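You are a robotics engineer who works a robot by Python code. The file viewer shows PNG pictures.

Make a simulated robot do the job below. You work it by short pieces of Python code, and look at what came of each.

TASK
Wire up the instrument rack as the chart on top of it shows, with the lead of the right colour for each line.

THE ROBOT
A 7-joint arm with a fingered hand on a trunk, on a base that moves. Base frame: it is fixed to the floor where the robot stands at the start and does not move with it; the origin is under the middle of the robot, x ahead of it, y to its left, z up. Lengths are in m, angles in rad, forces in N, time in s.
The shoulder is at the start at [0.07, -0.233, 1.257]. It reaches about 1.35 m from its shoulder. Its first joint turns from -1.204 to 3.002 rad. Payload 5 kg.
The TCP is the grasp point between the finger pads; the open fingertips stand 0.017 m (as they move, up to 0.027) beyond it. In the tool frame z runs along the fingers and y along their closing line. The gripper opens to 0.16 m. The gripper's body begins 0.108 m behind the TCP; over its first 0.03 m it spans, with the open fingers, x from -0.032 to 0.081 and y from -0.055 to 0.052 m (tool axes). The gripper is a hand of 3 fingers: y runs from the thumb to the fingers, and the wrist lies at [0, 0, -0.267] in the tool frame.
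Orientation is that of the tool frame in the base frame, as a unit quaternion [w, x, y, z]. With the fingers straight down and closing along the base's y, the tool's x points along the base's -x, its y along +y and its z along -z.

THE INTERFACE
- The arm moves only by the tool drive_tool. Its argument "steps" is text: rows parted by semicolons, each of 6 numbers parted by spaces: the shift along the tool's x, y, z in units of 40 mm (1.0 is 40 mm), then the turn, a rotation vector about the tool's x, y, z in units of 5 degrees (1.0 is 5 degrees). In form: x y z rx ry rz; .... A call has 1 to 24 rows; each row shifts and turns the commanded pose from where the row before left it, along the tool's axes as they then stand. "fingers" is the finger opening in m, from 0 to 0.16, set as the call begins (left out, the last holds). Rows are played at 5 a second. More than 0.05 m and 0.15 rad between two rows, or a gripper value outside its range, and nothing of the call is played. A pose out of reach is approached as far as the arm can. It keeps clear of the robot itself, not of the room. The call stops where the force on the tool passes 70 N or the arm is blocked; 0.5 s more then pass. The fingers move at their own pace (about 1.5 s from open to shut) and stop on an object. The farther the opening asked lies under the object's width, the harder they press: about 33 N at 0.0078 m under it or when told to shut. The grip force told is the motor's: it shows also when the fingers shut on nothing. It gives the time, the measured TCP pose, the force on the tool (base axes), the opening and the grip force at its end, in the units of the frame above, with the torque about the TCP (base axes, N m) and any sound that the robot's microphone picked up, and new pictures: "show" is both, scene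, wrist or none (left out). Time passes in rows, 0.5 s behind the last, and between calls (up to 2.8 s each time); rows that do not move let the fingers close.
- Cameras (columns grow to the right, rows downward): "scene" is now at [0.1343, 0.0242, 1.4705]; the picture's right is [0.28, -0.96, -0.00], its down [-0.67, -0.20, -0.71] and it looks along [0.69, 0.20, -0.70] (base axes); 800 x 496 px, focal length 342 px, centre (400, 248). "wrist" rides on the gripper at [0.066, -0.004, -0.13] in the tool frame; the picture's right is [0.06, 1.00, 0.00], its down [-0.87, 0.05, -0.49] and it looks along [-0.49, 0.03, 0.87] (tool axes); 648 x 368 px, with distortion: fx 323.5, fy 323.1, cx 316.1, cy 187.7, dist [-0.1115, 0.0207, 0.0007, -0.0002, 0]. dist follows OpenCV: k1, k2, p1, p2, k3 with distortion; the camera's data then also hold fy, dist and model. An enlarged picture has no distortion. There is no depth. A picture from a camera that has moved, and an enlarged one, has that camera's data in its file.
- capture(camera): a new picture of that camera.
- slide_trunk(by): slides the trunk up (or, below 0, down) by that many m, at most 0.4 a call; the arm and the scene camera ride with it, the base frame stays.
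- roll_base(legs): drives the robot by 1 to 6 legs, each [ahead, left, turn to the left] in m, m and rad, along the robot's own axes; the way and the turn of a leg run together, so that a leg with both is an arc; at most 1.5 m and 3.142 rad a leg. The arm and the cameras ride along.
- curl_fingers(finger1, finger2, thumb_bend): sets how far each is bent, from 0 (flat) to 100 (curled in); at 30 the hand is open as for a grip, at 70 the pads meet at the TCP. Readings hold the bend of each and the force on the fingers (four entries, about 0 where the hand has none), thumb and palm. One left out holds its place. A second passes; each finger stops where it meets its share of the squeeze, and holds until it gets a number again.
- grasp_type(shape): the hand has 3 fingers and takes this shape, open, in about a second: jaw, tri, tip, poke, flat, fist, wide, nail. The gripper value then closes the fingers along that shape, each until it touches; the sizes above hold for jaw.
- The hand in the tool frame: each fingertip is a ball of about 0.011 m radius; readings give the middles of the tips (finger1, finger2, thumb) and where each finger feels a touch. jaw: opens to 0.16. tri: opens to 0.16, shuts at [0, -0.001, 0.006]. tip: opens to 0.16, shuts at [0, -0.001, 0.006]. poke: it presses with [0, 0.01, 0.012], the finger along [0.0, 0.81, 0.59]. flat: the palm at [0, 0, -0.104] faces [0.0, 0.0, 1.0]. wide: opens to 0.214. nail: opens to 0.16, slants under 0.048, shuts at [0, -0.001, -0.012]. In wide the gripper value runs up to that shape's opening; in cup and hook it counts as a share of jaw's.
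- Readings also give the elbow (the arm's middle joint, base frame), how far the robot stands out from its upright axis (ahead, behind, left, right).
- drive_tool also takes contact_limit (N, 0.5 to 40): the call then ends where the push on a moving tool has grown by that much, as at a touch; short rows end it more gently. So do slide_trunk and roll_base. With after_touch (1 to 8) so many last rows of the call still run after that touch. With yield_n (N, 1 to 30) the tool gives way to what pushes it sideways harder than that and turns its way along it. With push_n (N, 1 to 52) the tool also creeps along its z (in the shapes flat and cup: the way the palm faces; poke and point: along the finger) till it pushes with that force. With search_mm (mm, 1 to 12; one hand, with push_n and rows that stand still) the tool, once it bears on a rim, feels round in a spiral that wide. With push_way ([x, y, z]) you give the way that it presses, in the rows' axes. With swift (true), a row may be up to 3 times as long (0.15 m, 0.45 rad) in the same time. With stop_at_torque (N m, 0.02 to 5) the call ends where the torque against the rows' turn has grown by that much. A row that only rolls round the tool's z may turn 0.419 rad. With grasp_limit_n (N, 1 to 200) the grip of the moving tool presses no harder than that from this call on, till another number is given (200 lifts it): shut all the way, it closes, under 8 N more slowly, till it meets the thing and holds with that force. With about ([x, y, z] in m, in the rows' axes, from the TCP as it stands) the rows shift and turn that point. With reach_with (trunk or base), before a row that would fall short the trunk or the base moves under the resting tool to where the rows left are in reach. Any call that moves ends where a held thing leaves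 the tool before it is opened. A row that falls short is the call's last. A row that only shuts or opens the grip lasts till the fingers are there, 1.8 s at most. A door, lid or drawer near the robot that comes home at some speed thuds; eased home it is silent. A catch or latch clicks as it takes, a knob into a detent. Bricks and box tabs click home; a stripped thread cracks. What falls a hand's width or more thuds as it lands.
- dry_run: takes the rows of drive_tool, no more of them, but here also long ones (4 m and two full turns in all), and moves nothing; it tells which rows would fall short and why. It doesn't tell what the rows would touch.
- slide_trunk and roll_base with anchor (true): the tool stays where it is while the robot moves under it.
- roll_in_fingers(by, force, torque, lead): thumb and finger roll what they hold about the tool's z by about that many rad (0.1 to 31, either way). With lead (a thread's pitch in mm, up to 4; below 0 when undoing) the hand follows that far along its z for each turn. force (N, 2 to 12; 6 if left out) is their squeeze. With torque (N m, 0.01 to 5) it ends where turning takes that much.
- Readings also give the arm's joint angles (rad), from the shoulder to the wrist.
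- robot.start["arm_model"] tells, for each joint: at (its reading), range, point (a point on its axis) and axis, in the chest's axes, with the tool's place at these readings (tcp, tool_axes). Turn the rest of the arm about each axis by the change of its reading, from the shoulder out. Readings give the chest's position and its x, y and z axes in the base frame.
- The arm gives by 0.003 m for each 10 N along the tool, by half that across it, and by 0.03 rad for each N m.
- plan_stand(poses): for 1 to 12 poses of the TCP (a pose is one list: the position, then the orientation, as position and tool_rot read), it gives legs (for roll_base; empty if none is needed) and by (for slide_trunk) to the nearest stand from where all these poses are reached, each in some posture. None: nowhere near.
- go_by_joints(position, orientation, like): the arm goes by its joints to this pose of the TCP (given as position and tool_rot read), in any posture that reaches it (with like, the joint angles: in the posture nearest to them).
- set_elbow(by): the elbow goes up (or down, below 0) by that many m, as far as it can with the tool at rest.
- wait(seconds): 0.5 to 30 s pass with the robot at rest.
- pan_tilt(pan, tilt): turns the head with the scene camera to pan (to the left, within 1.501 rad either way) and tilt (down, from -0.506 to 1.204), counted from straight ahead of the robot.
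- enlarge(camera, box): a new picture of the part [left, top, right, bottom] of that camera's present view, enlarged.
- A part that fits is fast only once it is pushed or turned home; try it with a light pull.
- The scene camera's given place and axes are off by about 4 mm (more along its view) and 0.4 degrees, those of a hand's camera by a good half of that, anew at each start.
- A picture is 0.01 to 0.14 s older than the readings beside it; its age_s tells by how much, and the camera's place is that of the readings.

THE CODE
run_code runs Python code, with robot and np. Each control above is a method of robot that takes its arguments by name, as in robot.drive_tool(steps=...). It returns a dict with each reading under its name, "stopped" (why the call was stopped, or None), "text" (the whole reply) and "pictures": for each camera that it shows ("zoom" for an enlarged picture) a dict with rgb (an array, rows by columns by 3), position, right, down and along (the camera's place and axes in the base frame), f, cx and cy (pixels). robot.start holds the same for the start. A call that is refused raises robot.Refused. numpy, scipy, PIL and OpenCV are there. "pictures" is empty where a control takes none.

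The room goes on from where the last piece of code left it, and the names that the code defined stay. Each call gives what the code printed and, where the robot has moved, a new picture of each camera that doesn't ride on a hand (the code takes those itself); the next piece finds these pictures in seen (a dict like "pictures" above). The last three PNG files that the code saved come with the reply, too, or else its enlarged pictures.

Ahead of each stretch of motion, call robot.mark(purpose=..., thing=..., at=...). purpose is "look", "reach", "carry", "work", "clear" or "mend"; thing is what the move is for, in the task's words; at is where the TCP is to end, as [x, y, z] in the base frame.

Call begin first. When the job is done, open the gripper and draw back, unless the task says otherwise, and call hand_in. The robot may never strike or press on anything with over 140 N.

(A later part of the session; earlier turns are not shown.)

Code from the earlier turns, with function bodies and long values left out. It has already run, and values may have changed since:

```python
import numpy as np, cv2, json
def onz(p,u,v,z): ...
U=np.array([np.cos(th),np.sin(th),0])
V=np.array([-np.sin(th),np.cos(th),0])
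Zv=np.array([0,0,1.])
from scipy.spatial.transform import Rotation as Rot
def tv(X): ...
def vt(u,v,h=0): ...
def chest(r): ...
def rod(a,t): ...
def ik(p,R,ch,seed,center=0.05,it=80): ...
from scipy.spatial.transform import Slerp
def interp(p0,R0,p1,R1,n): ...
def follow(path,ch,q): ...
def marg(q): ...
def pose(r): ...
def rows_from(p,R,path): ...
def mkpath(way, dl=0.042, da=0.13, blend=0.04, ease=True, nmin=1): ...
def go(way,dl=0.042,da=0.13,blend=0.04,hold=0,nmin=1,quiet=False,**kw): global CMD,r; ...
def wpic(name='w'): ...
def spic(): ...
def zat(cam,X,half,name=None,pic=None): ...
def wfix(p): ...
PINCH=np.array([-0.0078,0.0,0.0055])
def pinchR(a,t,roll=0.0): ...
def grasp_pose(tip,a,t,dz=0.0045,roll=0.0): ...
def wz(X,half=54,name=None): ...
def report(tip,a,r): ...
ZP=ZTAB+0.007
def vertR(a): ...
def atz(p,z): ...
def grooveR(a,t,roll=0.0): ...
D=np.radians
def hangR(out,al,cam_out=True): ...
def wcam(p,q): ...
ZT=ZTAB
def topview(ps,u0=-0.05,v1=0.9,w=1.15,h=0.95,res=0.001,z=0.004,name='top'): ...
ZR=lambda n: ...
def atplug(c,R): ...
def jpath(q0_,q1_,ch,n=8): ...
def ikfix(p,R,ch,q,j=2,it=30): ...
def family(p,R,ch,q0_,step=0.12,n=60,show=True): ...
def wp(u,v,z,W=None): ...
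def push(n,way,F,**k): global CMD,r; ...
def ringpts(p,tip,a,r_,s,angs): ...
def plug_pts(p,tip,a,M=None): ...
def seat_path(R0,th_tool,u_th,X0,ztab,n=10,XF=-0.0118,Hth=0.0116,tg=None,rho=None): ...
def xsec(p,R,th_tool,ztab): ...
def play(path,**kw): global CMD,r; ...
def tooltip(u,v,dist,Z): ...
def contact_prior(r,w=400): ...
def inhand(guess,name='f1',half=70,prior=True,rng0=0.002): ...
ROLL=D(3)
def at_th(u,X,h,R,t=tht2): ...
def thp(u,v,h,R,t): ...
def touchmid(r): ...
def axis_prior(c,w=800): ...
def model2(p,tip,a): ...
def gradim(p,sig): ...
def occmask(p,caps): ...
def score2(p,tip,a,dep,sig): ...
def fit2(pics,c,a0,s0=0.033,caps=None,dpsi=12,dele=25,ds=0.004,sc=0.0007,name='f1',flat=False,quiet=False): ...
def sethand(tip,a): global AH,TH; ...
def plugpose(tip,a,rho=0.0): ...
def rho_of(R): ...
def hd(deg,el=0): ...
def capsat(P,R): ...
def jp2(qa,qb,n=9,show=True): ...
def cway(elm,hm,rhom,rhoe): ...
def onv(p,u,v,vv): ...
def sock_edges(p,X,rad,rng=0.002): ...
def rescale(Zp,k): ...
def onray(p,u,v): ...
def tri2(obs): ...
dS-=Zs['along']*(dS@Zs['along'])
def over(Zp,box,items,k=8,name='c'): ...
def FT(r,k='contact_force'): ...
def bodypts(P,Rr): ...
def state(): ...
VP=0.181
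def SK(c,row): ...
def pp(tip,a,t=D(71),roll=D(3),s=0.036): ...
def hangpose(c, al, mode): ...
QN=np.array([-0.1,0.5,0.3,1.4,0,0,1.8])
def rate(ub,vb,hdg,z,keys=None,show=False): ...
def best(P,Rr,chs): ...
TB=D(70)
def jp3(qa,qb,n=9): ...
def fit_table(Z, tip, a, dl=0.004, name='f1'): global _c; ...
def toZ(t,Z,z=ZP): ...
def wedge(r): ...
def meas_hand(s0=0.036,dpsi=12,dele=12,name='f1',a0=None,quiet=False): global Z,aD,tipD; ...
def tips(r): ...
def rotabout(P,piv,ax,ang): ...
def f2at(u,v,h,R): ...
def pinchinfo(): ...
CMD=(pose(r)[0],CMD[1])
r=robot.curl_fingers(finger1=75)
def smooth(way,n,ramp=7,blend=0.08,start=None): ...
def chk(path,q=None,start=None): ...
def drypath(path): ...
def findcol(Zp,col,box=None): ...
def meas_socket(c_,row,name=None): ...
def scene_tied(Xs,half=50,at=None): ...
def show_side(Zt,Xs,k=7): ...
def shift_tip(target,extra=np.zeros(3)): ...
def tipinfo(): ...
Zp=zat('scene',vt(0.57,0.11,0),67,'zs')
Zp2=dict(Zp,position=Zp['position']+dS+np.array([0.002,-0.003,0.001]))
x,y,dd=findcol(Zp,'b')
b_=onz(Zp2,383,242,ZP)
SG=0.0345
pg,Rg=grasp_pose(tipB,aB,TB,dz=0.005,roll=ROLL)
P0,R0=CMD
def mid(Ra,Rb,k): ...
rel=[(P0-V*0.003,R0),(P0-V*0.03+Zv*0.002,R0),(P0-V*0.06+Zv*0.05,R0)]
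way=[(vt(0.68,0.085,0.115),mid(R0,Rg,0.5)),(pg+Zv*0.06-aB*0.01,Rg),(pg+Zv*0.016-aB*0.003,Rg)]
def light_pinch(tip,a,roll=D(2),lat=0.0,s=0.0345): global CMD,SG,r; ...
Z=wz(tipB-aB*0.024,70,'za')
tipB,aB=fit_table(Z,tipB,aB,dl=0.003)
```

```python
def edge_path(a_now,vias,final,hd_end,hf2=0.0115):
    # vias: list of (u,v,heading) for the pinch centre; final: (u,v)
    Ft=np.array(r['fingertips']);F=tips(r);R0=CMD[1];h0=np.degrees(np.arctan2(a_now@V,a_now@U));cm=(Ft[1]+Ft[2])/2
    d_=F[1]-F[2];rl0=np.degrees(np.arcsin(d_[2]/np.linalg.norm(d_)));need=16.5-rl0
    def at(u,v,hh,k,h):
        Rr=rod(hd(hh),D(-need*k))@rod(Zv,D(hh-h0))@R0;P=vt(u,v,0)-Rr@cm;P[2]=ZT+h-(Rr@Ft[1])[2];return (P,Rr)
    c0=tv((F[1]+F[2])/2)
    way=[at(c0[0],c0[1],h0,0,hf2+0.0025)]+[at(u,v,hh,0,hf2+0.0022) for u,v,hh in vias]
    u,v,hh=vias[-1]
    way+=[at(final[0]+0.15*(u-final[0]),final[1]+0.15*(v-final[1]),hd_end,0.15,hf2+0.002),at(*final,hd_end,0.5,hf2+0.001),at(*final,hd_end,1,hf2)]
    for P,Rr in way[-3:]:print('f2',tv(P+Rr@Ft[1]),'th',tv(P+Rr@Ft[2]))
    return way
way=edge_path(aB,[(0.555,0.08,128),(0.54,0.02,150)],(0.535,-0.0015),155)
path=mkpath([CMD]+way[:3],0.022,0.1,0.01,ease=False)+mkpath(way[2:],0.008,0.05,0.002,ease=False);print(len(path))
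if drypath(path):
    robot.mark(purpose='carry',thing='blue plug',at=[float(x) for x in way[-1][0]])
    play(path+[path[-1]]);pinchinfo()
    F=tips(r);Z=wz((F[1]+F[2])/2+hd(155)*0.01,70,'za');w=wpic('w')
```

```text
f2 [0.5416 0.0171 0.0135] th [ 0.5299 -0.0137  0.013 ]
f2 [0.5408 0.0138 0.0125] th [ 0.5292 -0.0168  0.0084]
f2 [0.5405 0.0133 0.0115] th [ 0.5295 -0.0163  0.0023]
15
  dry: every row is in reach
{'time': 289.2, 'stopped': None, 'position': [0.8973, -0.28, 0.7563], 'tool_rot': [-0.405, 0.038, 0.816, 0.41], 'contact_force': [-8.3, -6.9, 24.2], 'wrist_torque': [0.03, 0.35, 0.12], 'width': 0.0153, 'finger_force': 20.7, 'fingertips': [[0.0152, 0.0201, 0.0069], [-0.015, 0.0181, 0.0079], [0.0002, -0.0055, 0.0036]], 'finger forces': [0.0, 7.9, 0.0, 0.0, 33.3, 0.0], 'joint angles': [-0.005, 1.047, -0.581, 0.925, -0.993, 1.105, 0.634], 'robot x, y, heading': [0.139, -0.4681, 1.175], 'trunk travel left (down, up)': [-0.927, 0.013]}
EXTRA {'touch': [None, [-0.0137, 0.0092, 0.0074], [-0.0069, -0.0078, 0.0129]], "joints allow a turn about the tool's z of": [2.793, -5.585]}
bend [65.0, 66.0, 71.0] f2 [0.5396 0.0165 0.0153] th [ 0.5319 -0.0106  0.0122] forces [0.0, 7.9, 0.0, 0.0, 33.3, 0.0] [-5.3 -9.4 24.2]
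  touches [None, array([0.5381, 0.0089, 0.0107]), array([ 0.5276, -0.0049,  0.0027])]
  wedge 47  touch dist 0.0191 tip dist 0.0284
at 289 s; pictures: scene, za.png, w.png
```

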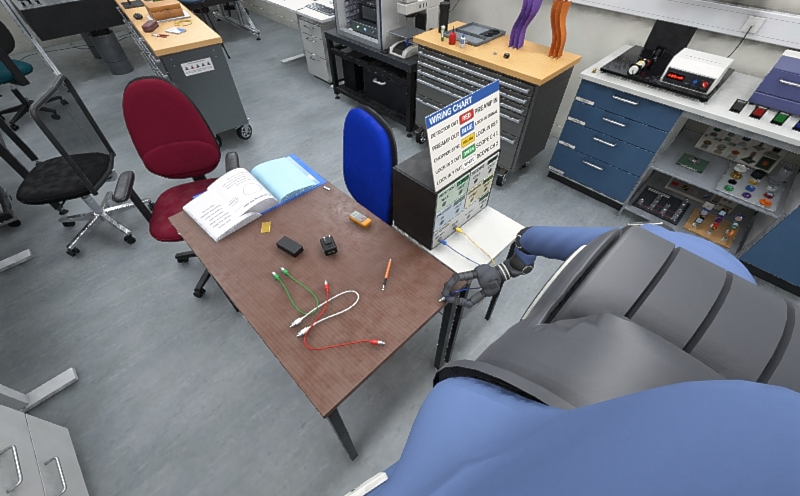

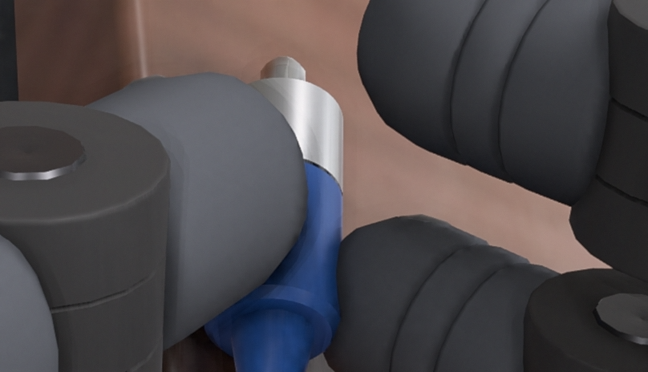

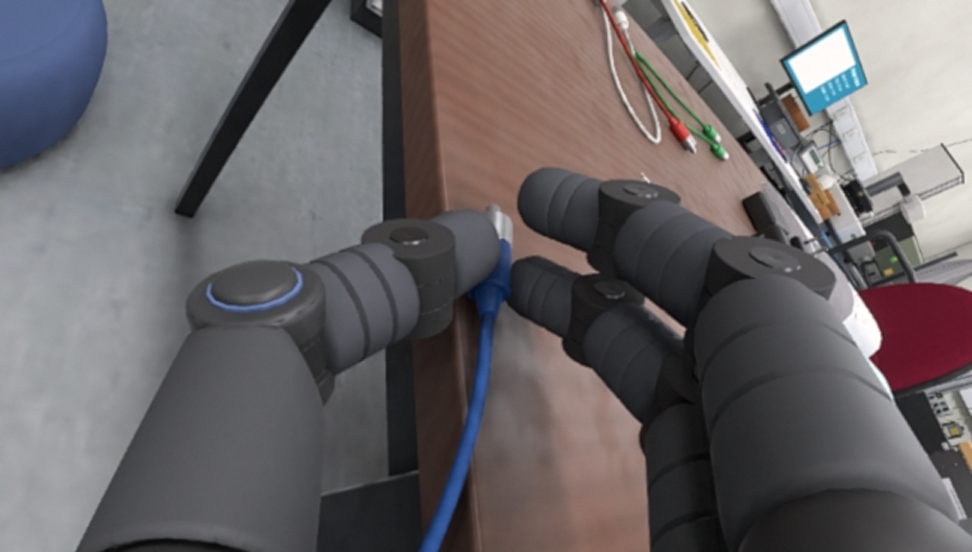

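```python
Pa=way[-3];Pb=rotabout(Pa,vt(0.536,0.0017,0),Zv,D(22))
robot.mark(purpose='mend',thing='blue plug',at=[float(x) for x in Pb[0]])
go([Pa,Pb],dl=0.01,da=0.08,blend=0.0,hold=1,quiet=True);pinchinfo();print(r['stopped'],r['fingertips'],r['joint angles'])
F=tips(r);c=(F[1]+F[2])/2;Z=wz(c+hd(177)*0.01,70,'za');w=wpic('w')
t0=c+hd(177)*0.032;t0[2]=ZP;tipB,aB=fit_table(Z,t0,hd(177),dl=0.004);report(tipB,aB,r)
```

```text
bend [65.0, 68.0, 70.0] f2 [0.5381 0.0187 0.0123] th [ 0.5374 -0.0099  0.0136] forces [0.0, 5.7, 0.0, 0.0, 6.9, 0.1] [0.4 0.  5.6]
  touches [None, array([0.5374, 0.0119, 0.0092]), array([ 0.5393, -0.0013,  0.0101])]
  wedge 23  touch dist 0.0134 tip dist 0.0287
None [[0.0152, 0.0201, 0.0069], [-0.0145, 0.0143, 0.0065], [-0.0006, -0.0108, 0.0065]] [0.761, 0.974, -1.934, 0.681, -0.77, 1.593, 0.824]
plug tip [ 0.8729 -0.2528  0.7466] psi 154.7 el 0.6 n 32 med res px 0.51 
table fit [0.5033 0.0089 0.0071] head 175.4
f1 s 23.7 right 3.8 up 32.7 | f2 s 33.8 right 12.5 up 5.6 | th s 35.4 right -16.1 up 6.8 |
at 292 s; pictures: scene, za.png, w.png, f1.png
```

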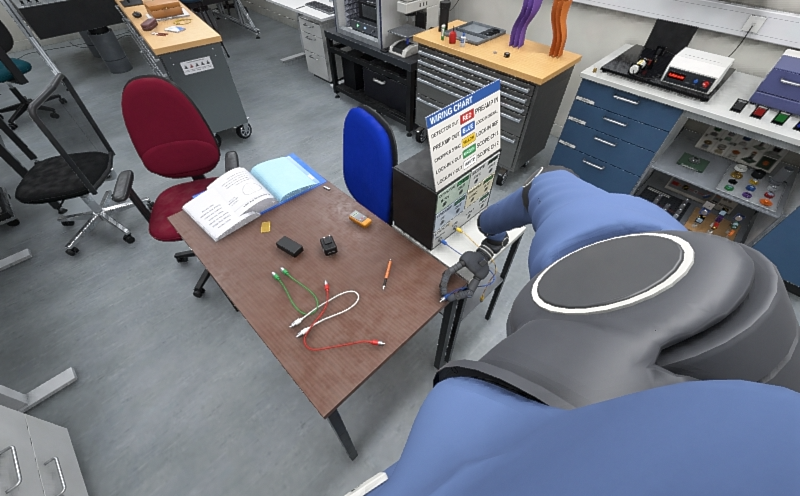

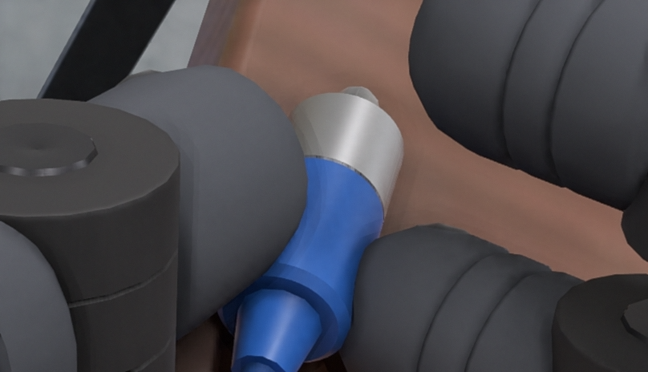

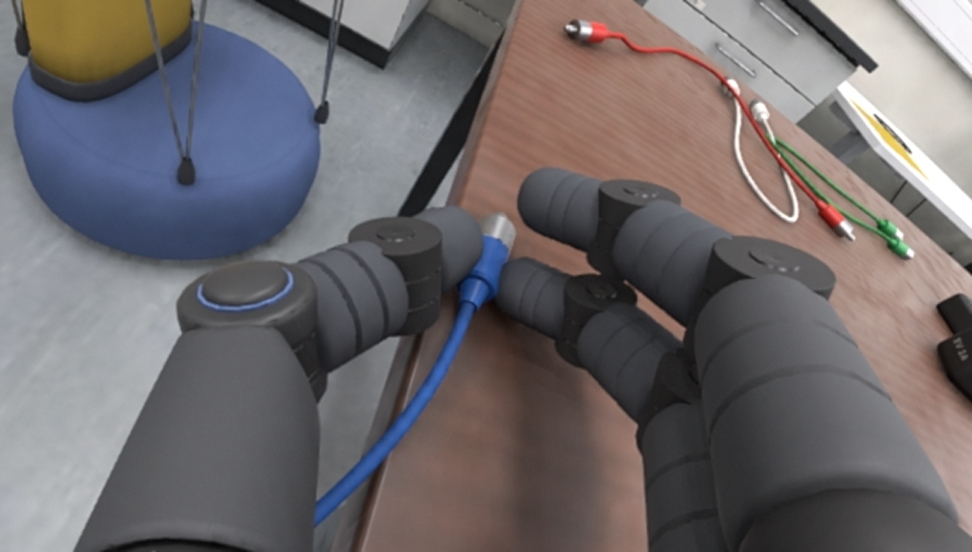

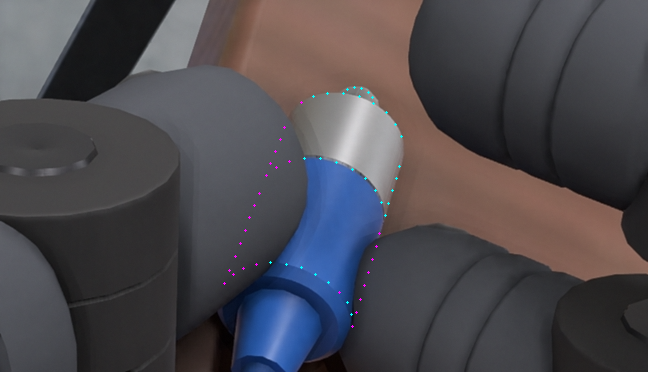

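```python
Wn=wfix(w);print('edge',[tv(wp(a,b,ZT)).round(4) for a,b in ((505,50),(462,190),(400,410),(360,545))])
Ft=np.array(r['fingertips']);F=tips(r);R0=pose(r)[1];cm=(Ft[1]+Ft[2])/2
d_=F[1]-F[2];rl0=np.degrees(np.arcsin(d_[2]/np.linalg.norm(d_)));need=17-rl0;print(rl0)
def at(u,v,hh,k,h):
    Rr=rod(hd(hh),D(-need*k))@rod(Zv,D(hh-175.4))@R0;P=vt(u,v,0)-Rr@cm;P[2]=ZT+h-(Rr@Ft[1])[2];return (P,Rr)
for hh in (160,168,175):
    P,Rr=at(0.533,-0.0035,hh,1,0.0115);print(hh,'th',tv(P+Rr@Ft[2]),'nail',tv(P+Rr@(Ft[2]+[-0.008,-0.004,0.012])),tv(P+Rr@(Ft[2]+[0.0,-0.001,0.013])),tv(P+Rr@(Ft[2]+[0.007,-0.002,0.011])))
    drypath(mkpath([CMD,at(0.535,-0.003,hh,0.1,0.0135),(P,Rr)],0.005,0.05,0))
```

```text
edge [array([ 0.3498, -0.0067,  0.    ]), array([ 0.4916, -0.0062,  0.    ]), array([ 0.5858, -0.0049,  0.    ]), array([ 0.6195, -0.005 ,  0.    ])]
-2.4613874927023893
160 th [ 0.5291 -0.0167  0.0031] nail [ 0.5227 -0.0105 -0.0089] [ 0.5179 -0.0126 -0.0021] [ 0.516  -0.0182  0.0024]
  dry: every row is in reach
168 th [ 0.531  -0.0171  0.0031] nail [ 0.5237 -0.0119 -0.0089] [ 0.5193 -0.0146 -0.0021] [ 0.5182 -0.0204  0.0024]
  dry: every row is in reach
175 th [ 0.5326 -0.0172  0.0031] nail [ 0.5248 -0.0129 -0.0089] [ 0.5207 -0.0162 -0.0021] [ 0.5204 -0.022   0.0024]
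  dry: every row is in reach
at 292 s; pictures: scene
```

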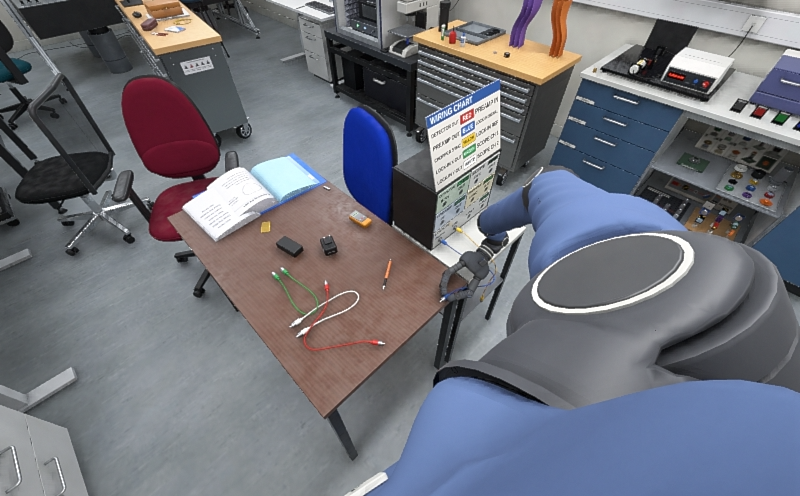

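```python
off=CMD[0]-pose(r)[0];print(off*1e3);off[2]=0
W=[at(0.535,-0.0025,172,0.1,0.0128),at(0.534,-0.003,171,0.5,0.012),at(0.533,-0.003,170,1,0.0113)];W=[(a+off,b) for a,b in W]
robot.mark(purpose='carry',thing='blue plug',at=[float(x) for x in W[-1][0]])
go(W[:1],dl=0.005,quiet=True);pinchinfo()
go(W[1:],dl=0.005,da=0.04,blend=0,hold=1,quiet=True,contact_limit=14);print(r['stopped']);pinchinfo()
F=tips(r);c=(F[1]+F[2])/2;Z=wz(c+hd(172)*0.01,70,'za')
```

```text
[-1.3221 -0.0411  1.2314]
bend [65.0, 67.0, 70.0] f2 [0.5356 0.0164 0.0106] th [ 0.5359 -0.0153  0.0125] forces [0.1, 4.8, 0.1, 0.0, 4.3, 0.1] [0.1 1.  5.8]
  touches [None, array([0.5357, 0.0078, 0.0079]), array([ 0.5359, -0.0058,  0.0086])]
  wedge 20  touch dist 0.0137 tip dist 0.0317
None
bend [65.0, 67.0, 70.0] f2 [0.5331 0.0133 0.0099] th [ 0.5325 -0.0175  0.0024] forces [0.0, 5.1, 0.1, 0.0, 5.1, 0.0] [ 0.9 -2.6  6.5]
  touches [None, array([0.5286, 0.0118, 0.0035]), array([ 0.5321, -0.0079,  0.0017])]
  wedge 42  touch dist 0.0201 tip dist 0.0317
at 295 s; pictures: scene, za.png
```

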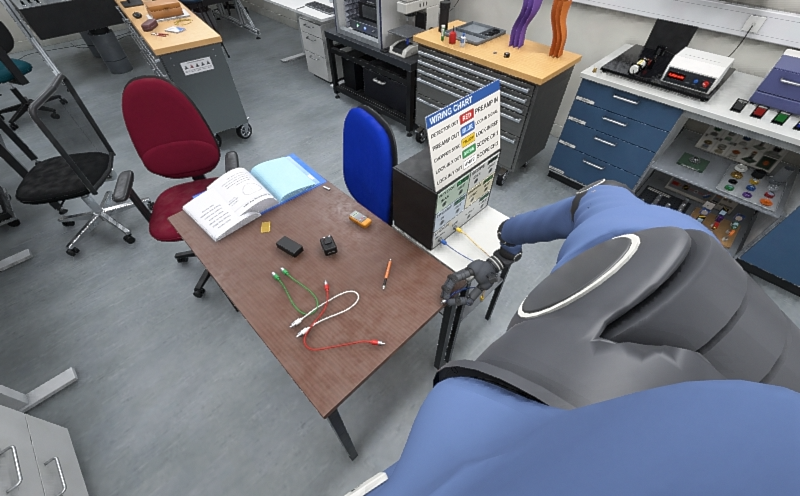

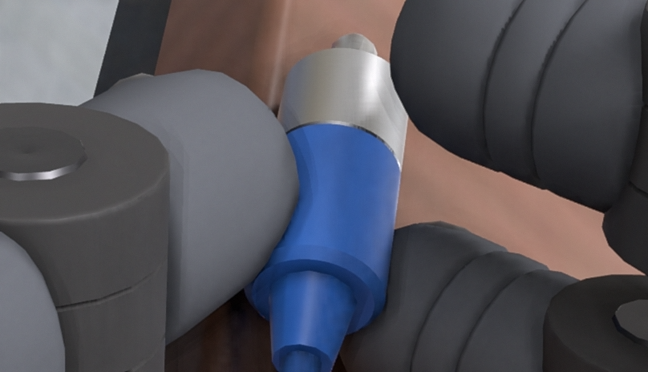

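```python
F=tips(r);c=(F[1]+F[2])/2
P1=(CMD[0]+Zv*0.008-V*0.0005,CMD[1]);P2=rotabout(CMD,c,hd(170),D(8));P2=rotabout(P2,c,Zv,D(-12));P2=(P2[0]+Zv*0.03+V*0.025,P2[1])
path=mkpath([CMD,P1],0.004,0.1,0)+mkpath([P1,(P1[0]+Zv*0.012,P1[1]),P2],0.012,0.07,0.005)
if drypath(path):
    play(path,grasp_limit_n=33);pinchinfo()
```

```text
dry: every row is in reach
{'time': 298.2, 'stopped': None, 'position': [0.9023, -0.2586, 0.7786], 'tool_rot': [-0.431, 0.031, 0.821, 0.372], 'contact_force': [-0.3, -0.2, -0.3], 'wrist_torque': [0.0, -0.01, -0.02], 'width': 0.0227, 'finger_force': 8.6, 'fingertips': [[0.0152, 0.0201, 0.0069], [-0.0156, 0.0099, 0.0053], [0.0005, -0.016, 0.007]], 'finger forces': [0.0, 8.8, 0.0, 0.0, 8.8, 0.1], 'joint angles': [0.117, 1.122, -0.796, 0.995, -0.859, 1.148, 0.82], 'robot x, y, heading': [0.1391, -0.4681, 1.175], 'trunk travel left (down, up)': [-0.927, 0.013]}
EXTRA {'touch': [None, [-0.0127, 0.004, 0.0069], [-0.0036, -0.0079, 0.0053]], "joints allow a turn about the tool's z of": [2.618, -5.585]}
bend [65.0, 70.0, 70.0] f2 [0.5369 0.0311 0.0316] th [0.5251 0.0032 0.0277] forces [0.0, 8.8, 0.0, 0.0, 8.8, 0.1] [-0.2 -0.3 -0.3]
  touches [None, array([0.5335, 0.0256, 0.0297]), array([0.5293, 0.0111, 0.03  ])]
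  wedge 2  touch dist 0.0151 tip dist 0.0305
at 298 s; pictures: scene
```

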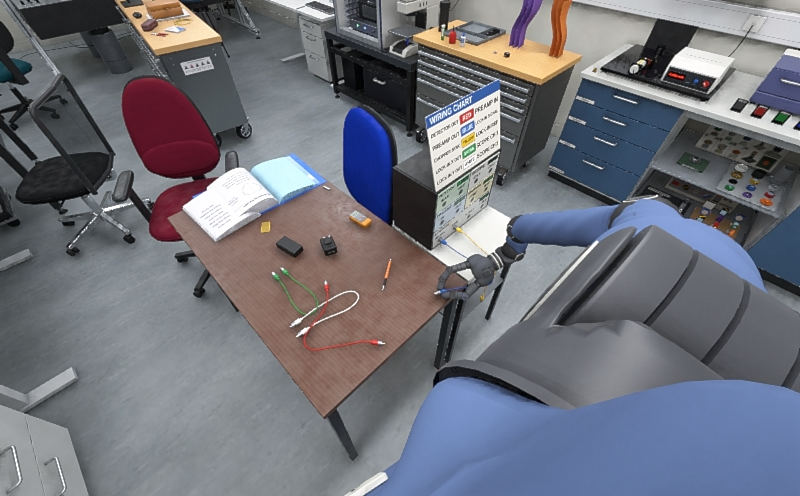

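```python
r=robot.curl_fingers(finger2=80,thumb_bend=76);pinchinfo();print(r['fingertips'])
meas_hand(a0=hd(162),s0=0.033,dpsi=14,dele=14)
p,R=pose(r);rho0=rho_of(R);a_=R@AH;h0=np.degrees(np.arctan2(a_@V,a_@U));print(np.degrees(rho0),h0)
L=[plugpose(vt(0.58,0.07,0.09),hd(140,2),rho0*0.7),plugpose(vt(0.72,0.085,0.15),hd(108),rho0*0.25),plugpose(SK(1,1)-V*0.05+Zv*0.004,V,0)]
p1,m1=smooth(L,18,ramp=4,blend=0.05);print(m1);chk(p1);drypath(p1+[plugpose(SK(1,1)+V*0.01,V,0)])
```

```text
bend [65.0, 68.0, 69.0] f2 [0.5365 0.0345 0.0345] th [0.5307 0.007  0.0324] forces [0.1, 16.9, 0.0, 0.1, 17.0, 0.0] [-0.9 -0.5 -0.4]
  touches [None, array([0.5352, 0.0282, 0.0347]), array([0.5323, 0.0142, 0.0339])]
  wedge 7  touch dist 0.0144 tip dist 0.0281
[[0.0152, 0.0201, 0.0069], [-0.0147, 0.0141, 0.0059], [-0.0004, -0.0098, 0.0019]]
fit: tv [0.5012 0.028  0.037 ] head 171.4 el 3.1 s 33.4 off 1.3 0.1 n 47 res 0.50 sd deg [0.2 0.2]
f1 s 19.2 right 0.6 up 23.6 | f2 s 34.0 right 11.7 up -0.7 | th s 32.5 right -16.3 up -2.9 | 
in hand mm [ 7.4903  7.0739 33.2786] [0.4526 0.0606 0.8897] angle to z 27.2
half wedge 7 nail s 6.1
-28.891693644671264 171.36812245086577
0.7142014488193243
  max err 0.0000 min marg 0.59 end q [-0.32  0.63  0.71  1.32 -0.81  0.07  1.87]
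  dry: every row is in reach
at 299 s; pictures: scene, za.png, f1.png
```

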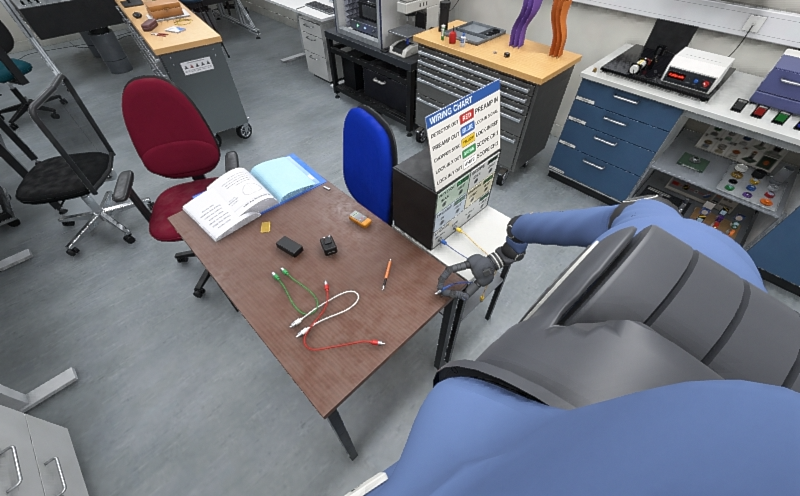

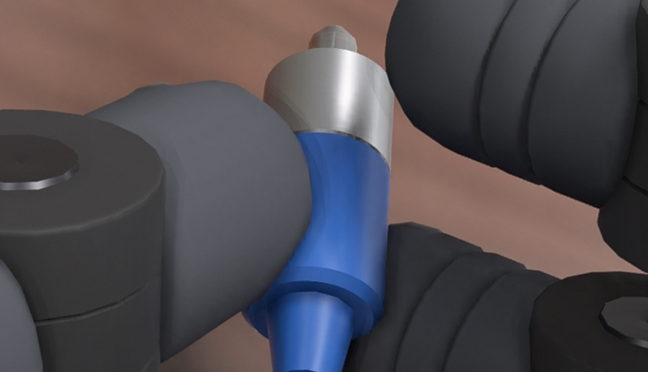

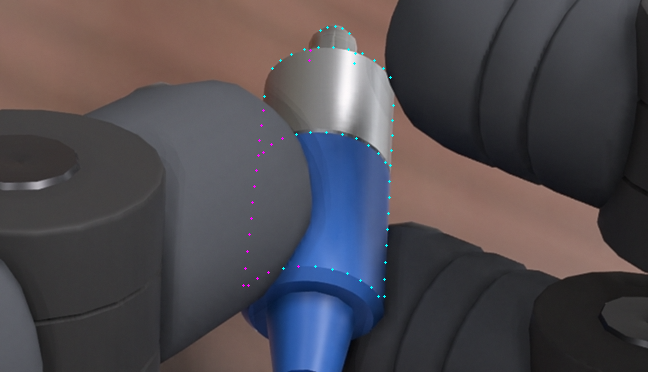

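```python
robot.mark(purpose='carry',thing='blue plug to PREAMP OUT',at=[float(x) for x in p1[-1][0]])
play(p1+[p1[-1]]);tipinfo()
w=wpic('w');X11=meas_socket(1,1);meas_socket(2,1);meas_socket(0,1)
meas_hand(s0=0.033,dpsi=6,dele=8)
Zt=scene_tied(X11,67,at=X11-V*0.03);print(show_side(Zt,X11))
```

```text
{'time': 303.7, 'stopped': None, 'position': [1.1717, -0.2722, 0.8733], 'tool_rot': [-0.265, 0.669, 0.529, 0.45], 'contact_force': [-0.1, 0.7, -0.6], 'wrist_torque': [-0.02, 0.0, 0.02], 'width': 0.0179, 'finger_force': 16.6, 'fingertips': [[0.0152, 0.0201, 0.0069], [-0.0147, 0.0141, 0.0059], [-0.0004, -0.0098, 0.0019]], 'finger forces': [0.0, 16.9, 0.0, 0.1, 16.9, 0.0], 'joint angles': [-0.431, 0.724, 0.569, 1.347, -0.618, 0.164, 2.014], 'robot x, y, heading': [0.1391, -0.4681, 1.175], 'trunk travel left (down, up)': [-0.927, 0.013]}
EXTRA {'touch': [None, [-0.0109, 0.0084, 0.0051], [-0.0033, -0.0036, 0.0034]], "joints allow a turn about the tool's z of": [1.571, -5.934]}
tip [0.796  0.1298 0.1261] F [-0.3  0.6 -0.6] ff [0.0, 16.9, 0.0, 0.1, 16.9, 0.0]  None 1.175
socket (1, 1) [0.7952 0.181  0.1238] rad 0.01036 n 48 vs grid mm [-0.8 -0.  -0. ]
socket (2, 1) [0.8834 0.181  0.1241] rad 0.01032 n 48 vs grid mm [-2.6 -0.   0.3]
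socket (0, 1) [0.7069 0.181  0.1234] rad 0.01036 n 48 vs grid mm [ 0.9 -0.  -0.4]
fit: tv [0.7947 0.1294 0.1253] head 89.3 el 0.4 s 31.8 off 1.1 -1.1 n 43 res 0.52 sd deg [0.2 0.3]
f1 s 18.7 right 13.2 up 21.4 | f2 s 33.6 right 11.4 up -5.2 | th s 32.2 right -14.3 up 6.4 | 
in hand mm [ 6.7239  5.7062 33.3737] [0.4558 0.0667 0.8876] angle to z 27.4
half wedge 5 nail s 5.6
scene tie [ 2.5 -4.1  0.5] 0.01044 44
((333, 201, 478, 310), 6)
at 304 s; pictures: scene, f1.png, zs.png, c.png
```

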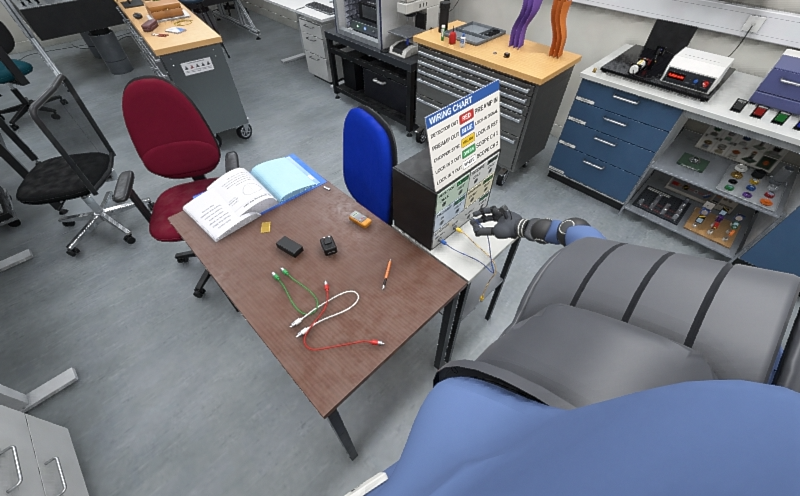

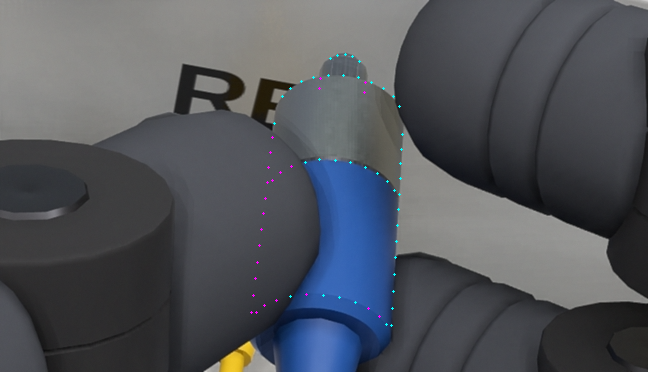

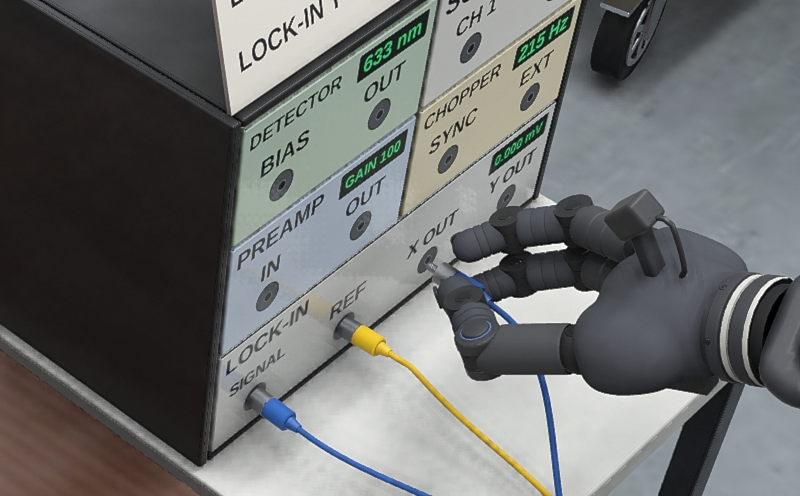

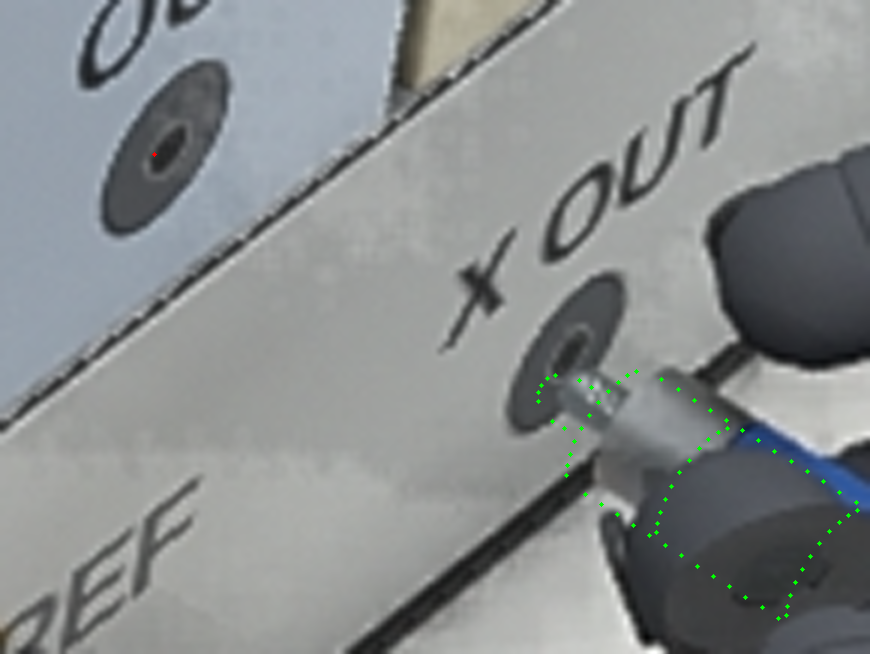

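```python
def scene_tied(Xs,half=50,at=None):
    global dS
    Zs=zat('scene',(Xs if at is None else at)-dS,half,'zs');Zt=dict(Zs,position=Zs['position']+dS)
    Xq,rad,n,res=sock_edges(Zt,Xs,0.0105,0.005);d=Xs-Xq;print('scene tie',(d*1e3).round(1),round(rad,5),n)
    if n>25 and abs(rad-0.0105)<0.0006:dS=dS+d
    return dict(Zs,position=Zs['position']+dS)
TH=(TH+np.array([0.0074903,0.0070739,0.0332786]))/2
XS=X11.copy()
P1=shift_tip(XS-V*0.011)
go([(P1[0]-V*0.012,P1[1]),P1],dl=0.015,blend=0.008,hold=1,quiet=True);tipinfo()
Z=wz(XS-V*0.015,70,'za');p,R=pose(r)
Xq,rad,n,res=sock_edges(Z,XS,0.0104,0.002);print('socket now',tv(Xq),rad,n)
over(Z,(200,0,460,300),[(model2(Z,p+R@TH,R@AH)[0],(0,255,0)),(p+R@TH+V*np.linspace(0,VP-tv(p+R@TH)[1],4)[:,None],(255,0,0))],k=2,name='d')
r=robot.curl_fingers(finger1=75);pinchinfo();print(r['fingertips'])
Zt=scene_tied(Xq,67);print(show_side(Zt,Xq,k=9))
```

```text
tip [0.7951 0.1689 0.1224] F [-0.5  1.1  0.8] ff [0.0, 17.0, 0.0, 0.1, 16.9, 0.1]  None 1.175
socket now [0.7946 0.181  0.1229] 0.010324521379880236 41
bend [73.0, 68.0, 69.0] f2 [0.8057 0.135  0.1166] th [0.7801 0.1366 0.1281] forces [0.0, 16.7, 0.0, 0.0, 18.5, 0.0] [ 0.3 -0.2 -0.7]
  touches [None, array([0.7999, 0.1358, 0.1196]), array([0.7868, 0.1366, 0.126 ])]
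  wedge 6  touch dist 0.0145 tip dist 0.0281
[[0.015, 0.0045, 0.0008], [-0.0147, 0.0141, 0.0059], [-0.0004, -0.0098, 0.0019]]
scene tie [ 5.8 -2.2 -5.2] 0.0105 40
((371, 224, 467, 303), 9)
at 306 s; pictures: scene, d.png, zs.png, c.png
```

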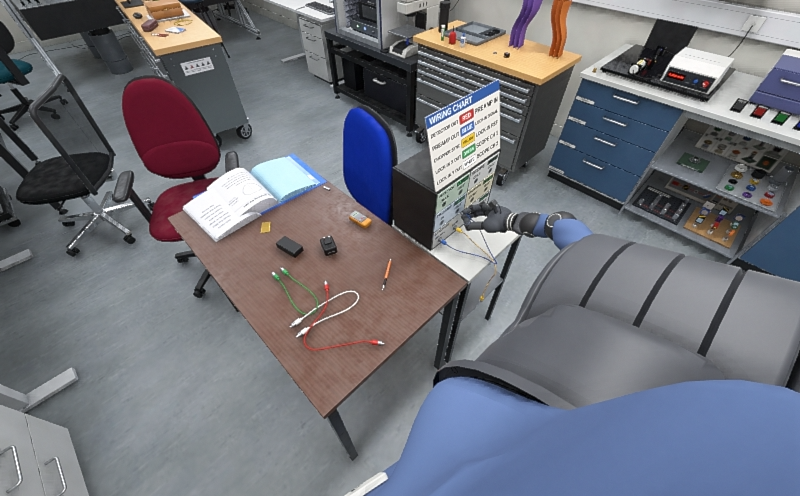

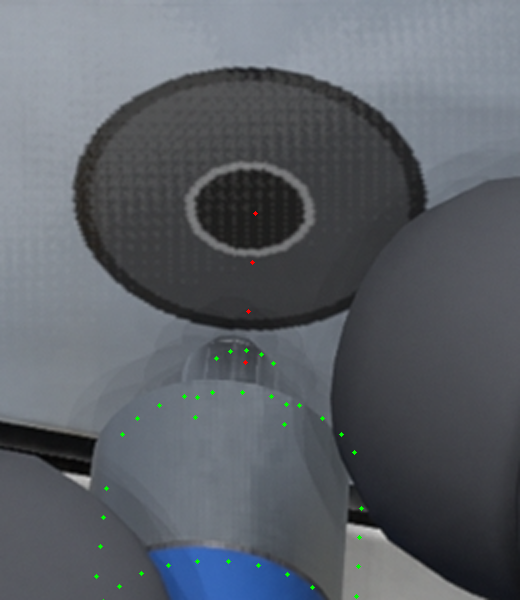

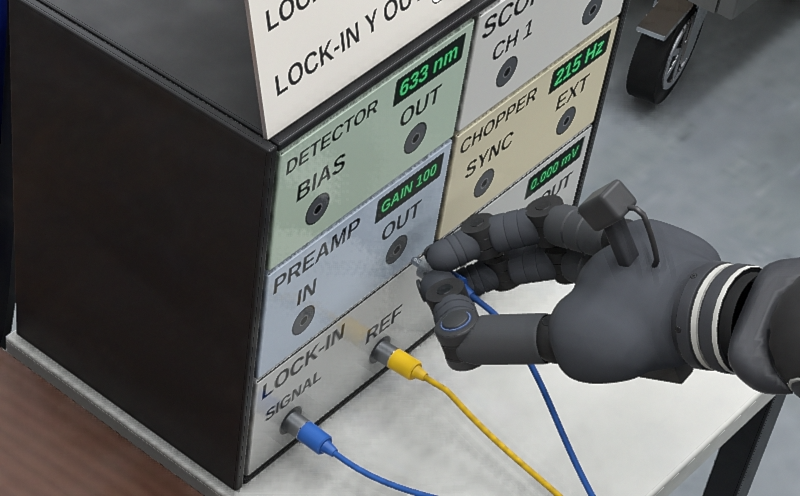

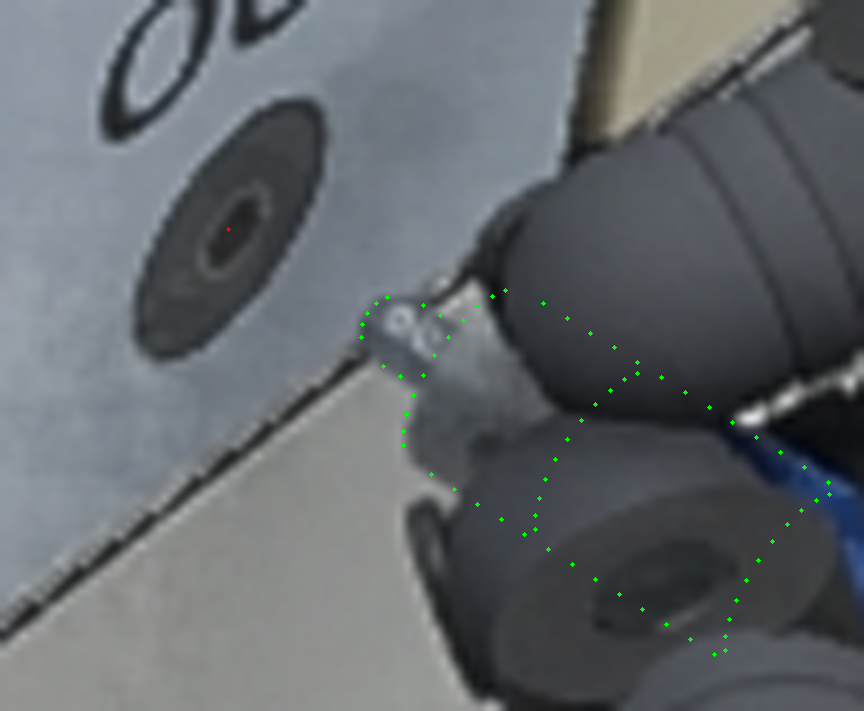

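```python
def insert(thing,corr=np.zeros(3),F=16):
    global r,CMD
    p,R=pose(r);gap=VP-tv(p+R@TH)[1];P0=CMD[0]+corr;R0=CMD[1]
    robot.mark(purpose='work',thing=thing,at=[float(x) for x in P0+V*(gap+0.009)])
    go([(P0+V*max(0.002,gap-0.008),R0),(P0+V*(gap+0.0075),R0)],dl=0.004,blend=0,contact_limit=5,quiet=True);tipinfo()
    if r.get('heard')!='snap':
        p,R=pose(r)
        if tv(p+R@TH)[1]<VP+0.0015:print('not in the hole');return False
    snap=r.get('heard')=='snap'
    r=robot.drive_tool(steps=ZR(7),push_n=F,push_way=[float(x) for x in CMD[1].T@V]);CMD=(pose(r)[0],CMD[1]);tipinfo()
    snap|=r.get('heard')=='snap'
    if not snap:print('no snap');return False
    r=robot.drive_tool(steps=ZR(5),push_n=3,push_way=[float(x) for x in CMD[1].T@(-V)]);CMD=(pose(r)[0],CMD[1]);tipinfo();return True
ok=insert('blue plug into PREAMP OUT',Zv*0.0002)
Zt=scene_tied(Xq,67)
```

```text
tip [0.7946 0.1861 0.1239] F [ 0.3 -0.8 -1.2] ff [0.0, 18.1, 0.1, 0.0, 18.6, 0.1]  stopped in row 6: the force on the tool changed by as much as was asked; the commanded pose now lies on the row's line, as far along as the tool got 1.177
tip [0.7946 0.1911 0.1217] F [  0.8 -10.9  -1.8] ff [0.1, 21.6, 0.0, 0.0, 20.6, 0.0] snap None 1.175
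tip [0.7952 0.1906 0.124 ] F [ 2.2  5.7 -1.1] ff [0.1, 16.8, 0.0, 0.0, 16.3, 0.1]  None 1.175
scene tie [ 0.2 -0.1 -0.4] 0.01057 22
at 311 s; pictures: scene, zs.png
```

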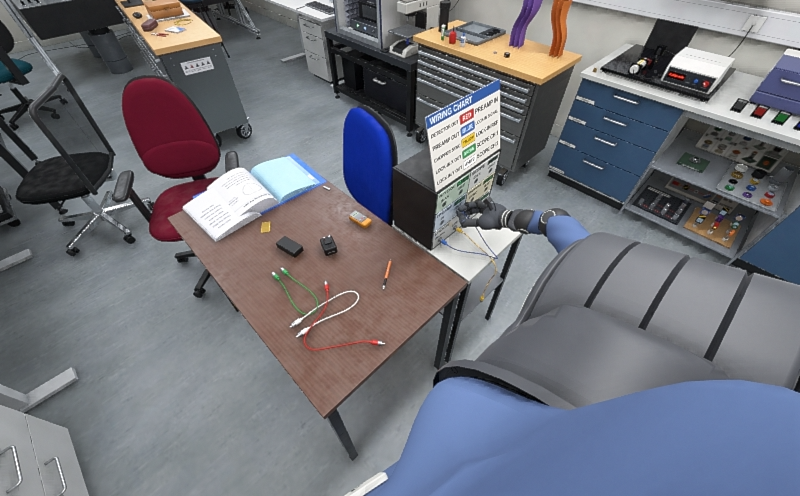

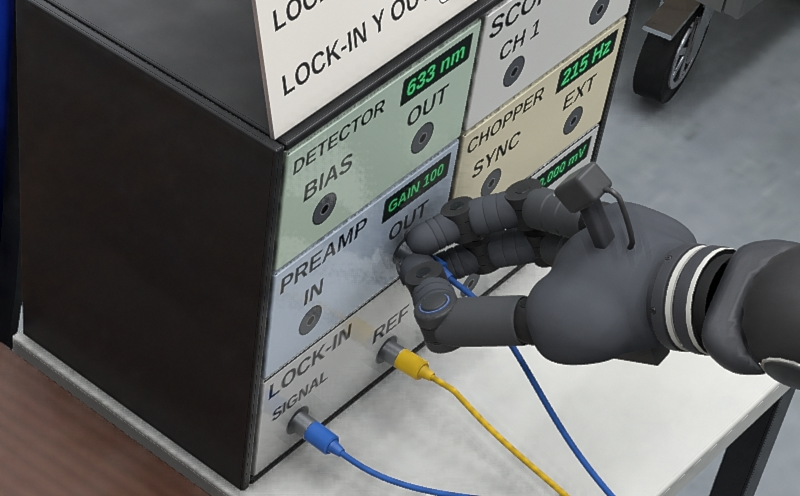

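```python
Zp=zat('scene',vt(0.2,0.28,0),110,'zs');dT=np.array([0.0059,-0.0041,0.0032])+U*0.006
Zp2=dict(Zp,position=Zp['position']+dT)
ch=chest(r)
tipR=vt(0.289,0.354,0.007);aR=hd(59)
pg,Rg=grasp_pose(tipR,aR,TB,dz=0.005,roll=D(2))
q=ik(pg,Rg,ch,QN)[0];print(q,marg(q))
def pinchpose(u,v,hh,h,roll): R=pinchR(hd(hh),TB,D(roll));return vt(u,v,h)-R@PINCH,R
way=[pinchpose(0.28,0.3,57,0.03,2),pinchpose(0.32,0.12,35,0.03,2),pinchpose(0.43,0.04,12,0.03,2),pinchpose(0.54,0.0,2,0.014,2),pinchpose(0.55,-0.002,2,0.007,18)]
path=mkpath([(pg,Rg)]+way,0.03,0.1,0.02);out=follow(path,ch,q)
for q_,e in out[::3]+[out[-1]]:print(q_.round(2),round(e,4),round(marg(q_),2))
```

```text
[-0.0261  0.1553 -0.3385  1.4434  0.7502 -0.3023  1.4105] 0.5567225096250227
[-0.04  0.16 -0.34  1.48  0.78 -0.32  1.4 ] 0.0 0.56
[-0.14  0.11 -0.32  1.58  0.97 -0.31  1.33] 0.0 0.5
[-0.23  0.02 -0.24  1.64  1.09 -0.24  1.28] 0.0 0.37
[-0.22 -0.09 -0.07  1.64  1.17 -0.19  1.26] 0.0 0.3
[-0.16 -0.15  0.12  1.6   1.2  -0.17  1.26] 0.0 0.25
[-0.11 -0.13  0.28  1.54  1.16 -0.19  1.32] 0.0 0.27
[-0.17 -0.11  0.28  1.56  1.07 -0.18  1.61] 0.0 0.29
[-0.17 -0.11  0.28  1.56  1.07 -0.18  1.61] 0.0 0.29
at 311 s; pictures: zs.png
```

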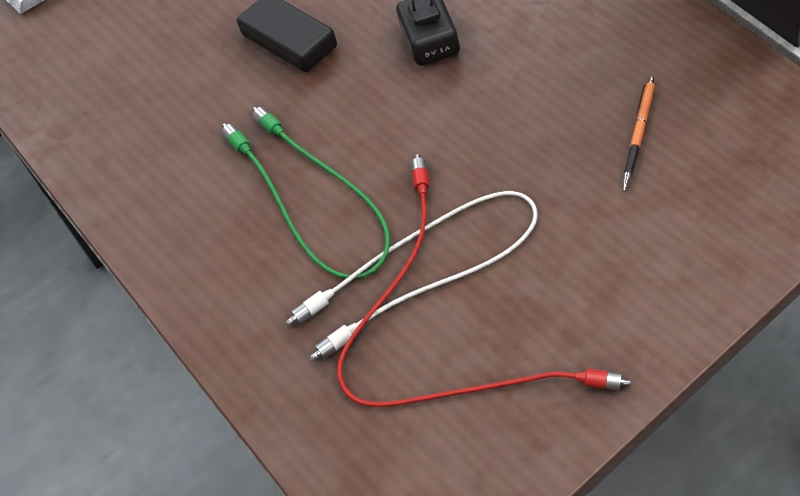

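```python
tipR=onz(Zp2,417,154,ZP);b_=onz(Zp2,423,194,ZP);aR=(tipR-b_)/np.linalg.norm(tipR-b_);print(tv(tipR),np.degrees(np.arctan2(aR@V,aR@U)))
pg,Rg=grasp_pose(tipR,aR,TB,dz=0.005,roll=D(2))
P0,R0=CMD
rel=[(P0-V*0.003,R0),(P0-V*0.03+Zv*0.003,R0),(P0-V*0.06+Zv*0.05,R0)]
wayR=[(vt(0.62,0.08,0.2),mid(R0,Rg,0.25)),(vt(0.33,0.25,0.14),mid(R0,Rg,0.85)),(pg+Zv*0.06-aR*0.01,Rg),(pg+Zv*0.016-aR*0.003,Rg)]
A=[pinchpose(0.32,0.12,35,0.03,2),pinchpose(0.43,0.04,12,0.03,2),pinchpose(0.54,0.0,2,0.014,2),pinchpose(0.55,-0.002,2,0.007,18),pinchpose(0.56,0.02,10,0.05,14),pinchpose(0.64,0.07,50,0.12,0),pinchpose(0.706,0.15,90,0.124,-10)]
B=[pinchpose(0.30,0.15,90,0.03,2),pinchpose(0.34,0.05,145,0.03,2),pinchpose(0.36,0.0,172,0.014,2),pinchpose(0.36,-0.002,172,0.007,-16),pinchpose(0.38,0.02,160,0.05,-10),pinchpose(0.58,0.07,120,0.12,0),pinchpose(0.706,0.15,90,0.124,0)]
for W in (A,B):
    keys=[rel[-1]]+wayR[:2]+[wayR[-1]];pts_=[];pv=wayR[-1]
    for k in W:pts_+=interp(*pv,*k,2);pv=k
    d=robot.dry_run(steps='; '.join(rows_from(*CMD,keys+pts_)));print(d['text'].split('\n')[0])
    q=chk(mkpath([CMD]+rel+wayR+W,0.03,0.1,0.01))
```

```text
[0.2879 0.3558 0.007 ] 60.11636598780043
every row is in reach
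  max err 0.0000 min marg 0.25 end q [-0.45  0.68  0.38  1.49 -0.29  0.13  1.61]
every row is in reach
  max err 0.0000 min marg 0.42 end q [-0.48  0.78  0.3   1.47 -0.23  0.21  1.87]
at 311 s; pictures: scene
```

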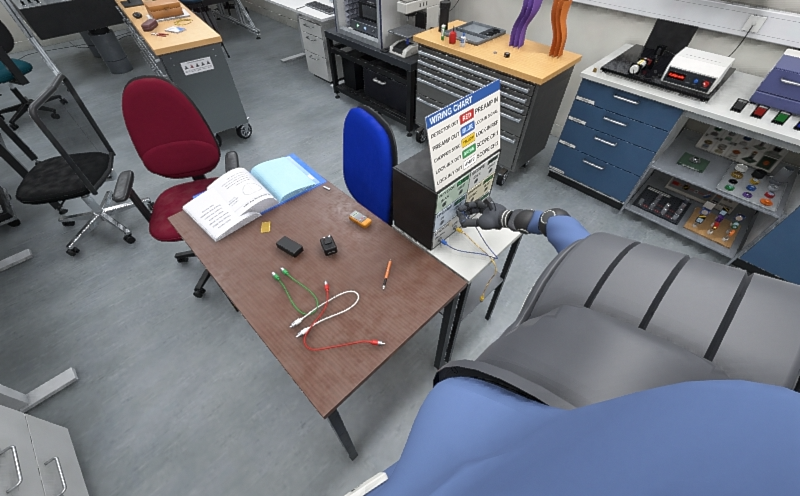

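```python
def release(thing,up=0.05):
    P0,R0=CMD
    rel=[(P0-V*0.003,R0),(P0-V*0.03+Zv*0.003,R0),(P0-V*0.06+Zv*up,R0)]
    robot.mark(purpose='clear',thing=thing,at=[float(x) for x in rel[-1][0]])
    play([CMD]+mkpath([CMD]+rel,0.016,0.12,0.008),fingers=0.032)
release('blue plug in PREAMP OUT')
robot.mark(purpose='reach',thing='red plug',at=[float(x) for x in pg])
go(wayR,dl=0.04,blend=0.04,hold=1,fingers=0.018,quiet=True);print(r['joint angles'])
w=wpic('w');Z=wz(tipR-aR*0.024,70,'za');tipR,aR=fit_table(Z,tipR,aR,dl=0.006);report(tipR,aR,r)
```

```text
{'time': 313.7, 'stopped': None, 'position': [1.1695, -0.2724, 0.919], 'tool_rot': [-0.265, 0.669, 0.53, 0.449], 'contact_force': [0.8, 0.0, -0.6], 'wrist_torque': [-0.03, -0.02, 0.0], 'width': 0.0332, 'finger_force': 0.0, 'fingertips': [[0.0144, 0.0265, 0.0067], [-0.0144, 0.0265, 0.0061], [0.0003, -0.028, 0.0046]], 'finger forces': [0.1, 0.0, 0.1, 0.1, 0.0, 0.1], 'joint angles': [-0.466, 0.726, 0.644, 1.438, -0.665, 0.112, 2.063], 'robot x, y, heading': [0.1391, -0.4681, 1.175], 'trunk travel left (down, up)': [-0.927, 0.013]}
EXTRA {"joints allow a turn about the tool's z of": [1.396, -5.934]}
[-0.089, -0.072, -0.005, 1.527, 0.48, -0.19, 1.161]
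plug tip [0.7908 0.1446 0.7481] psi 38.8 el 0.0 n 59 med res px 0.45 
table fit [0.2861 0.3516 0.0087] head 59.5
f1 s 24.5 right 7.5 up 47.2 | f2 s 34.8 right 19.3 up 20.9 | th s 37.9 right -23.4 up 19.4 |
at 318 s; pictures: scene, w.png, za.png, f1.png
```

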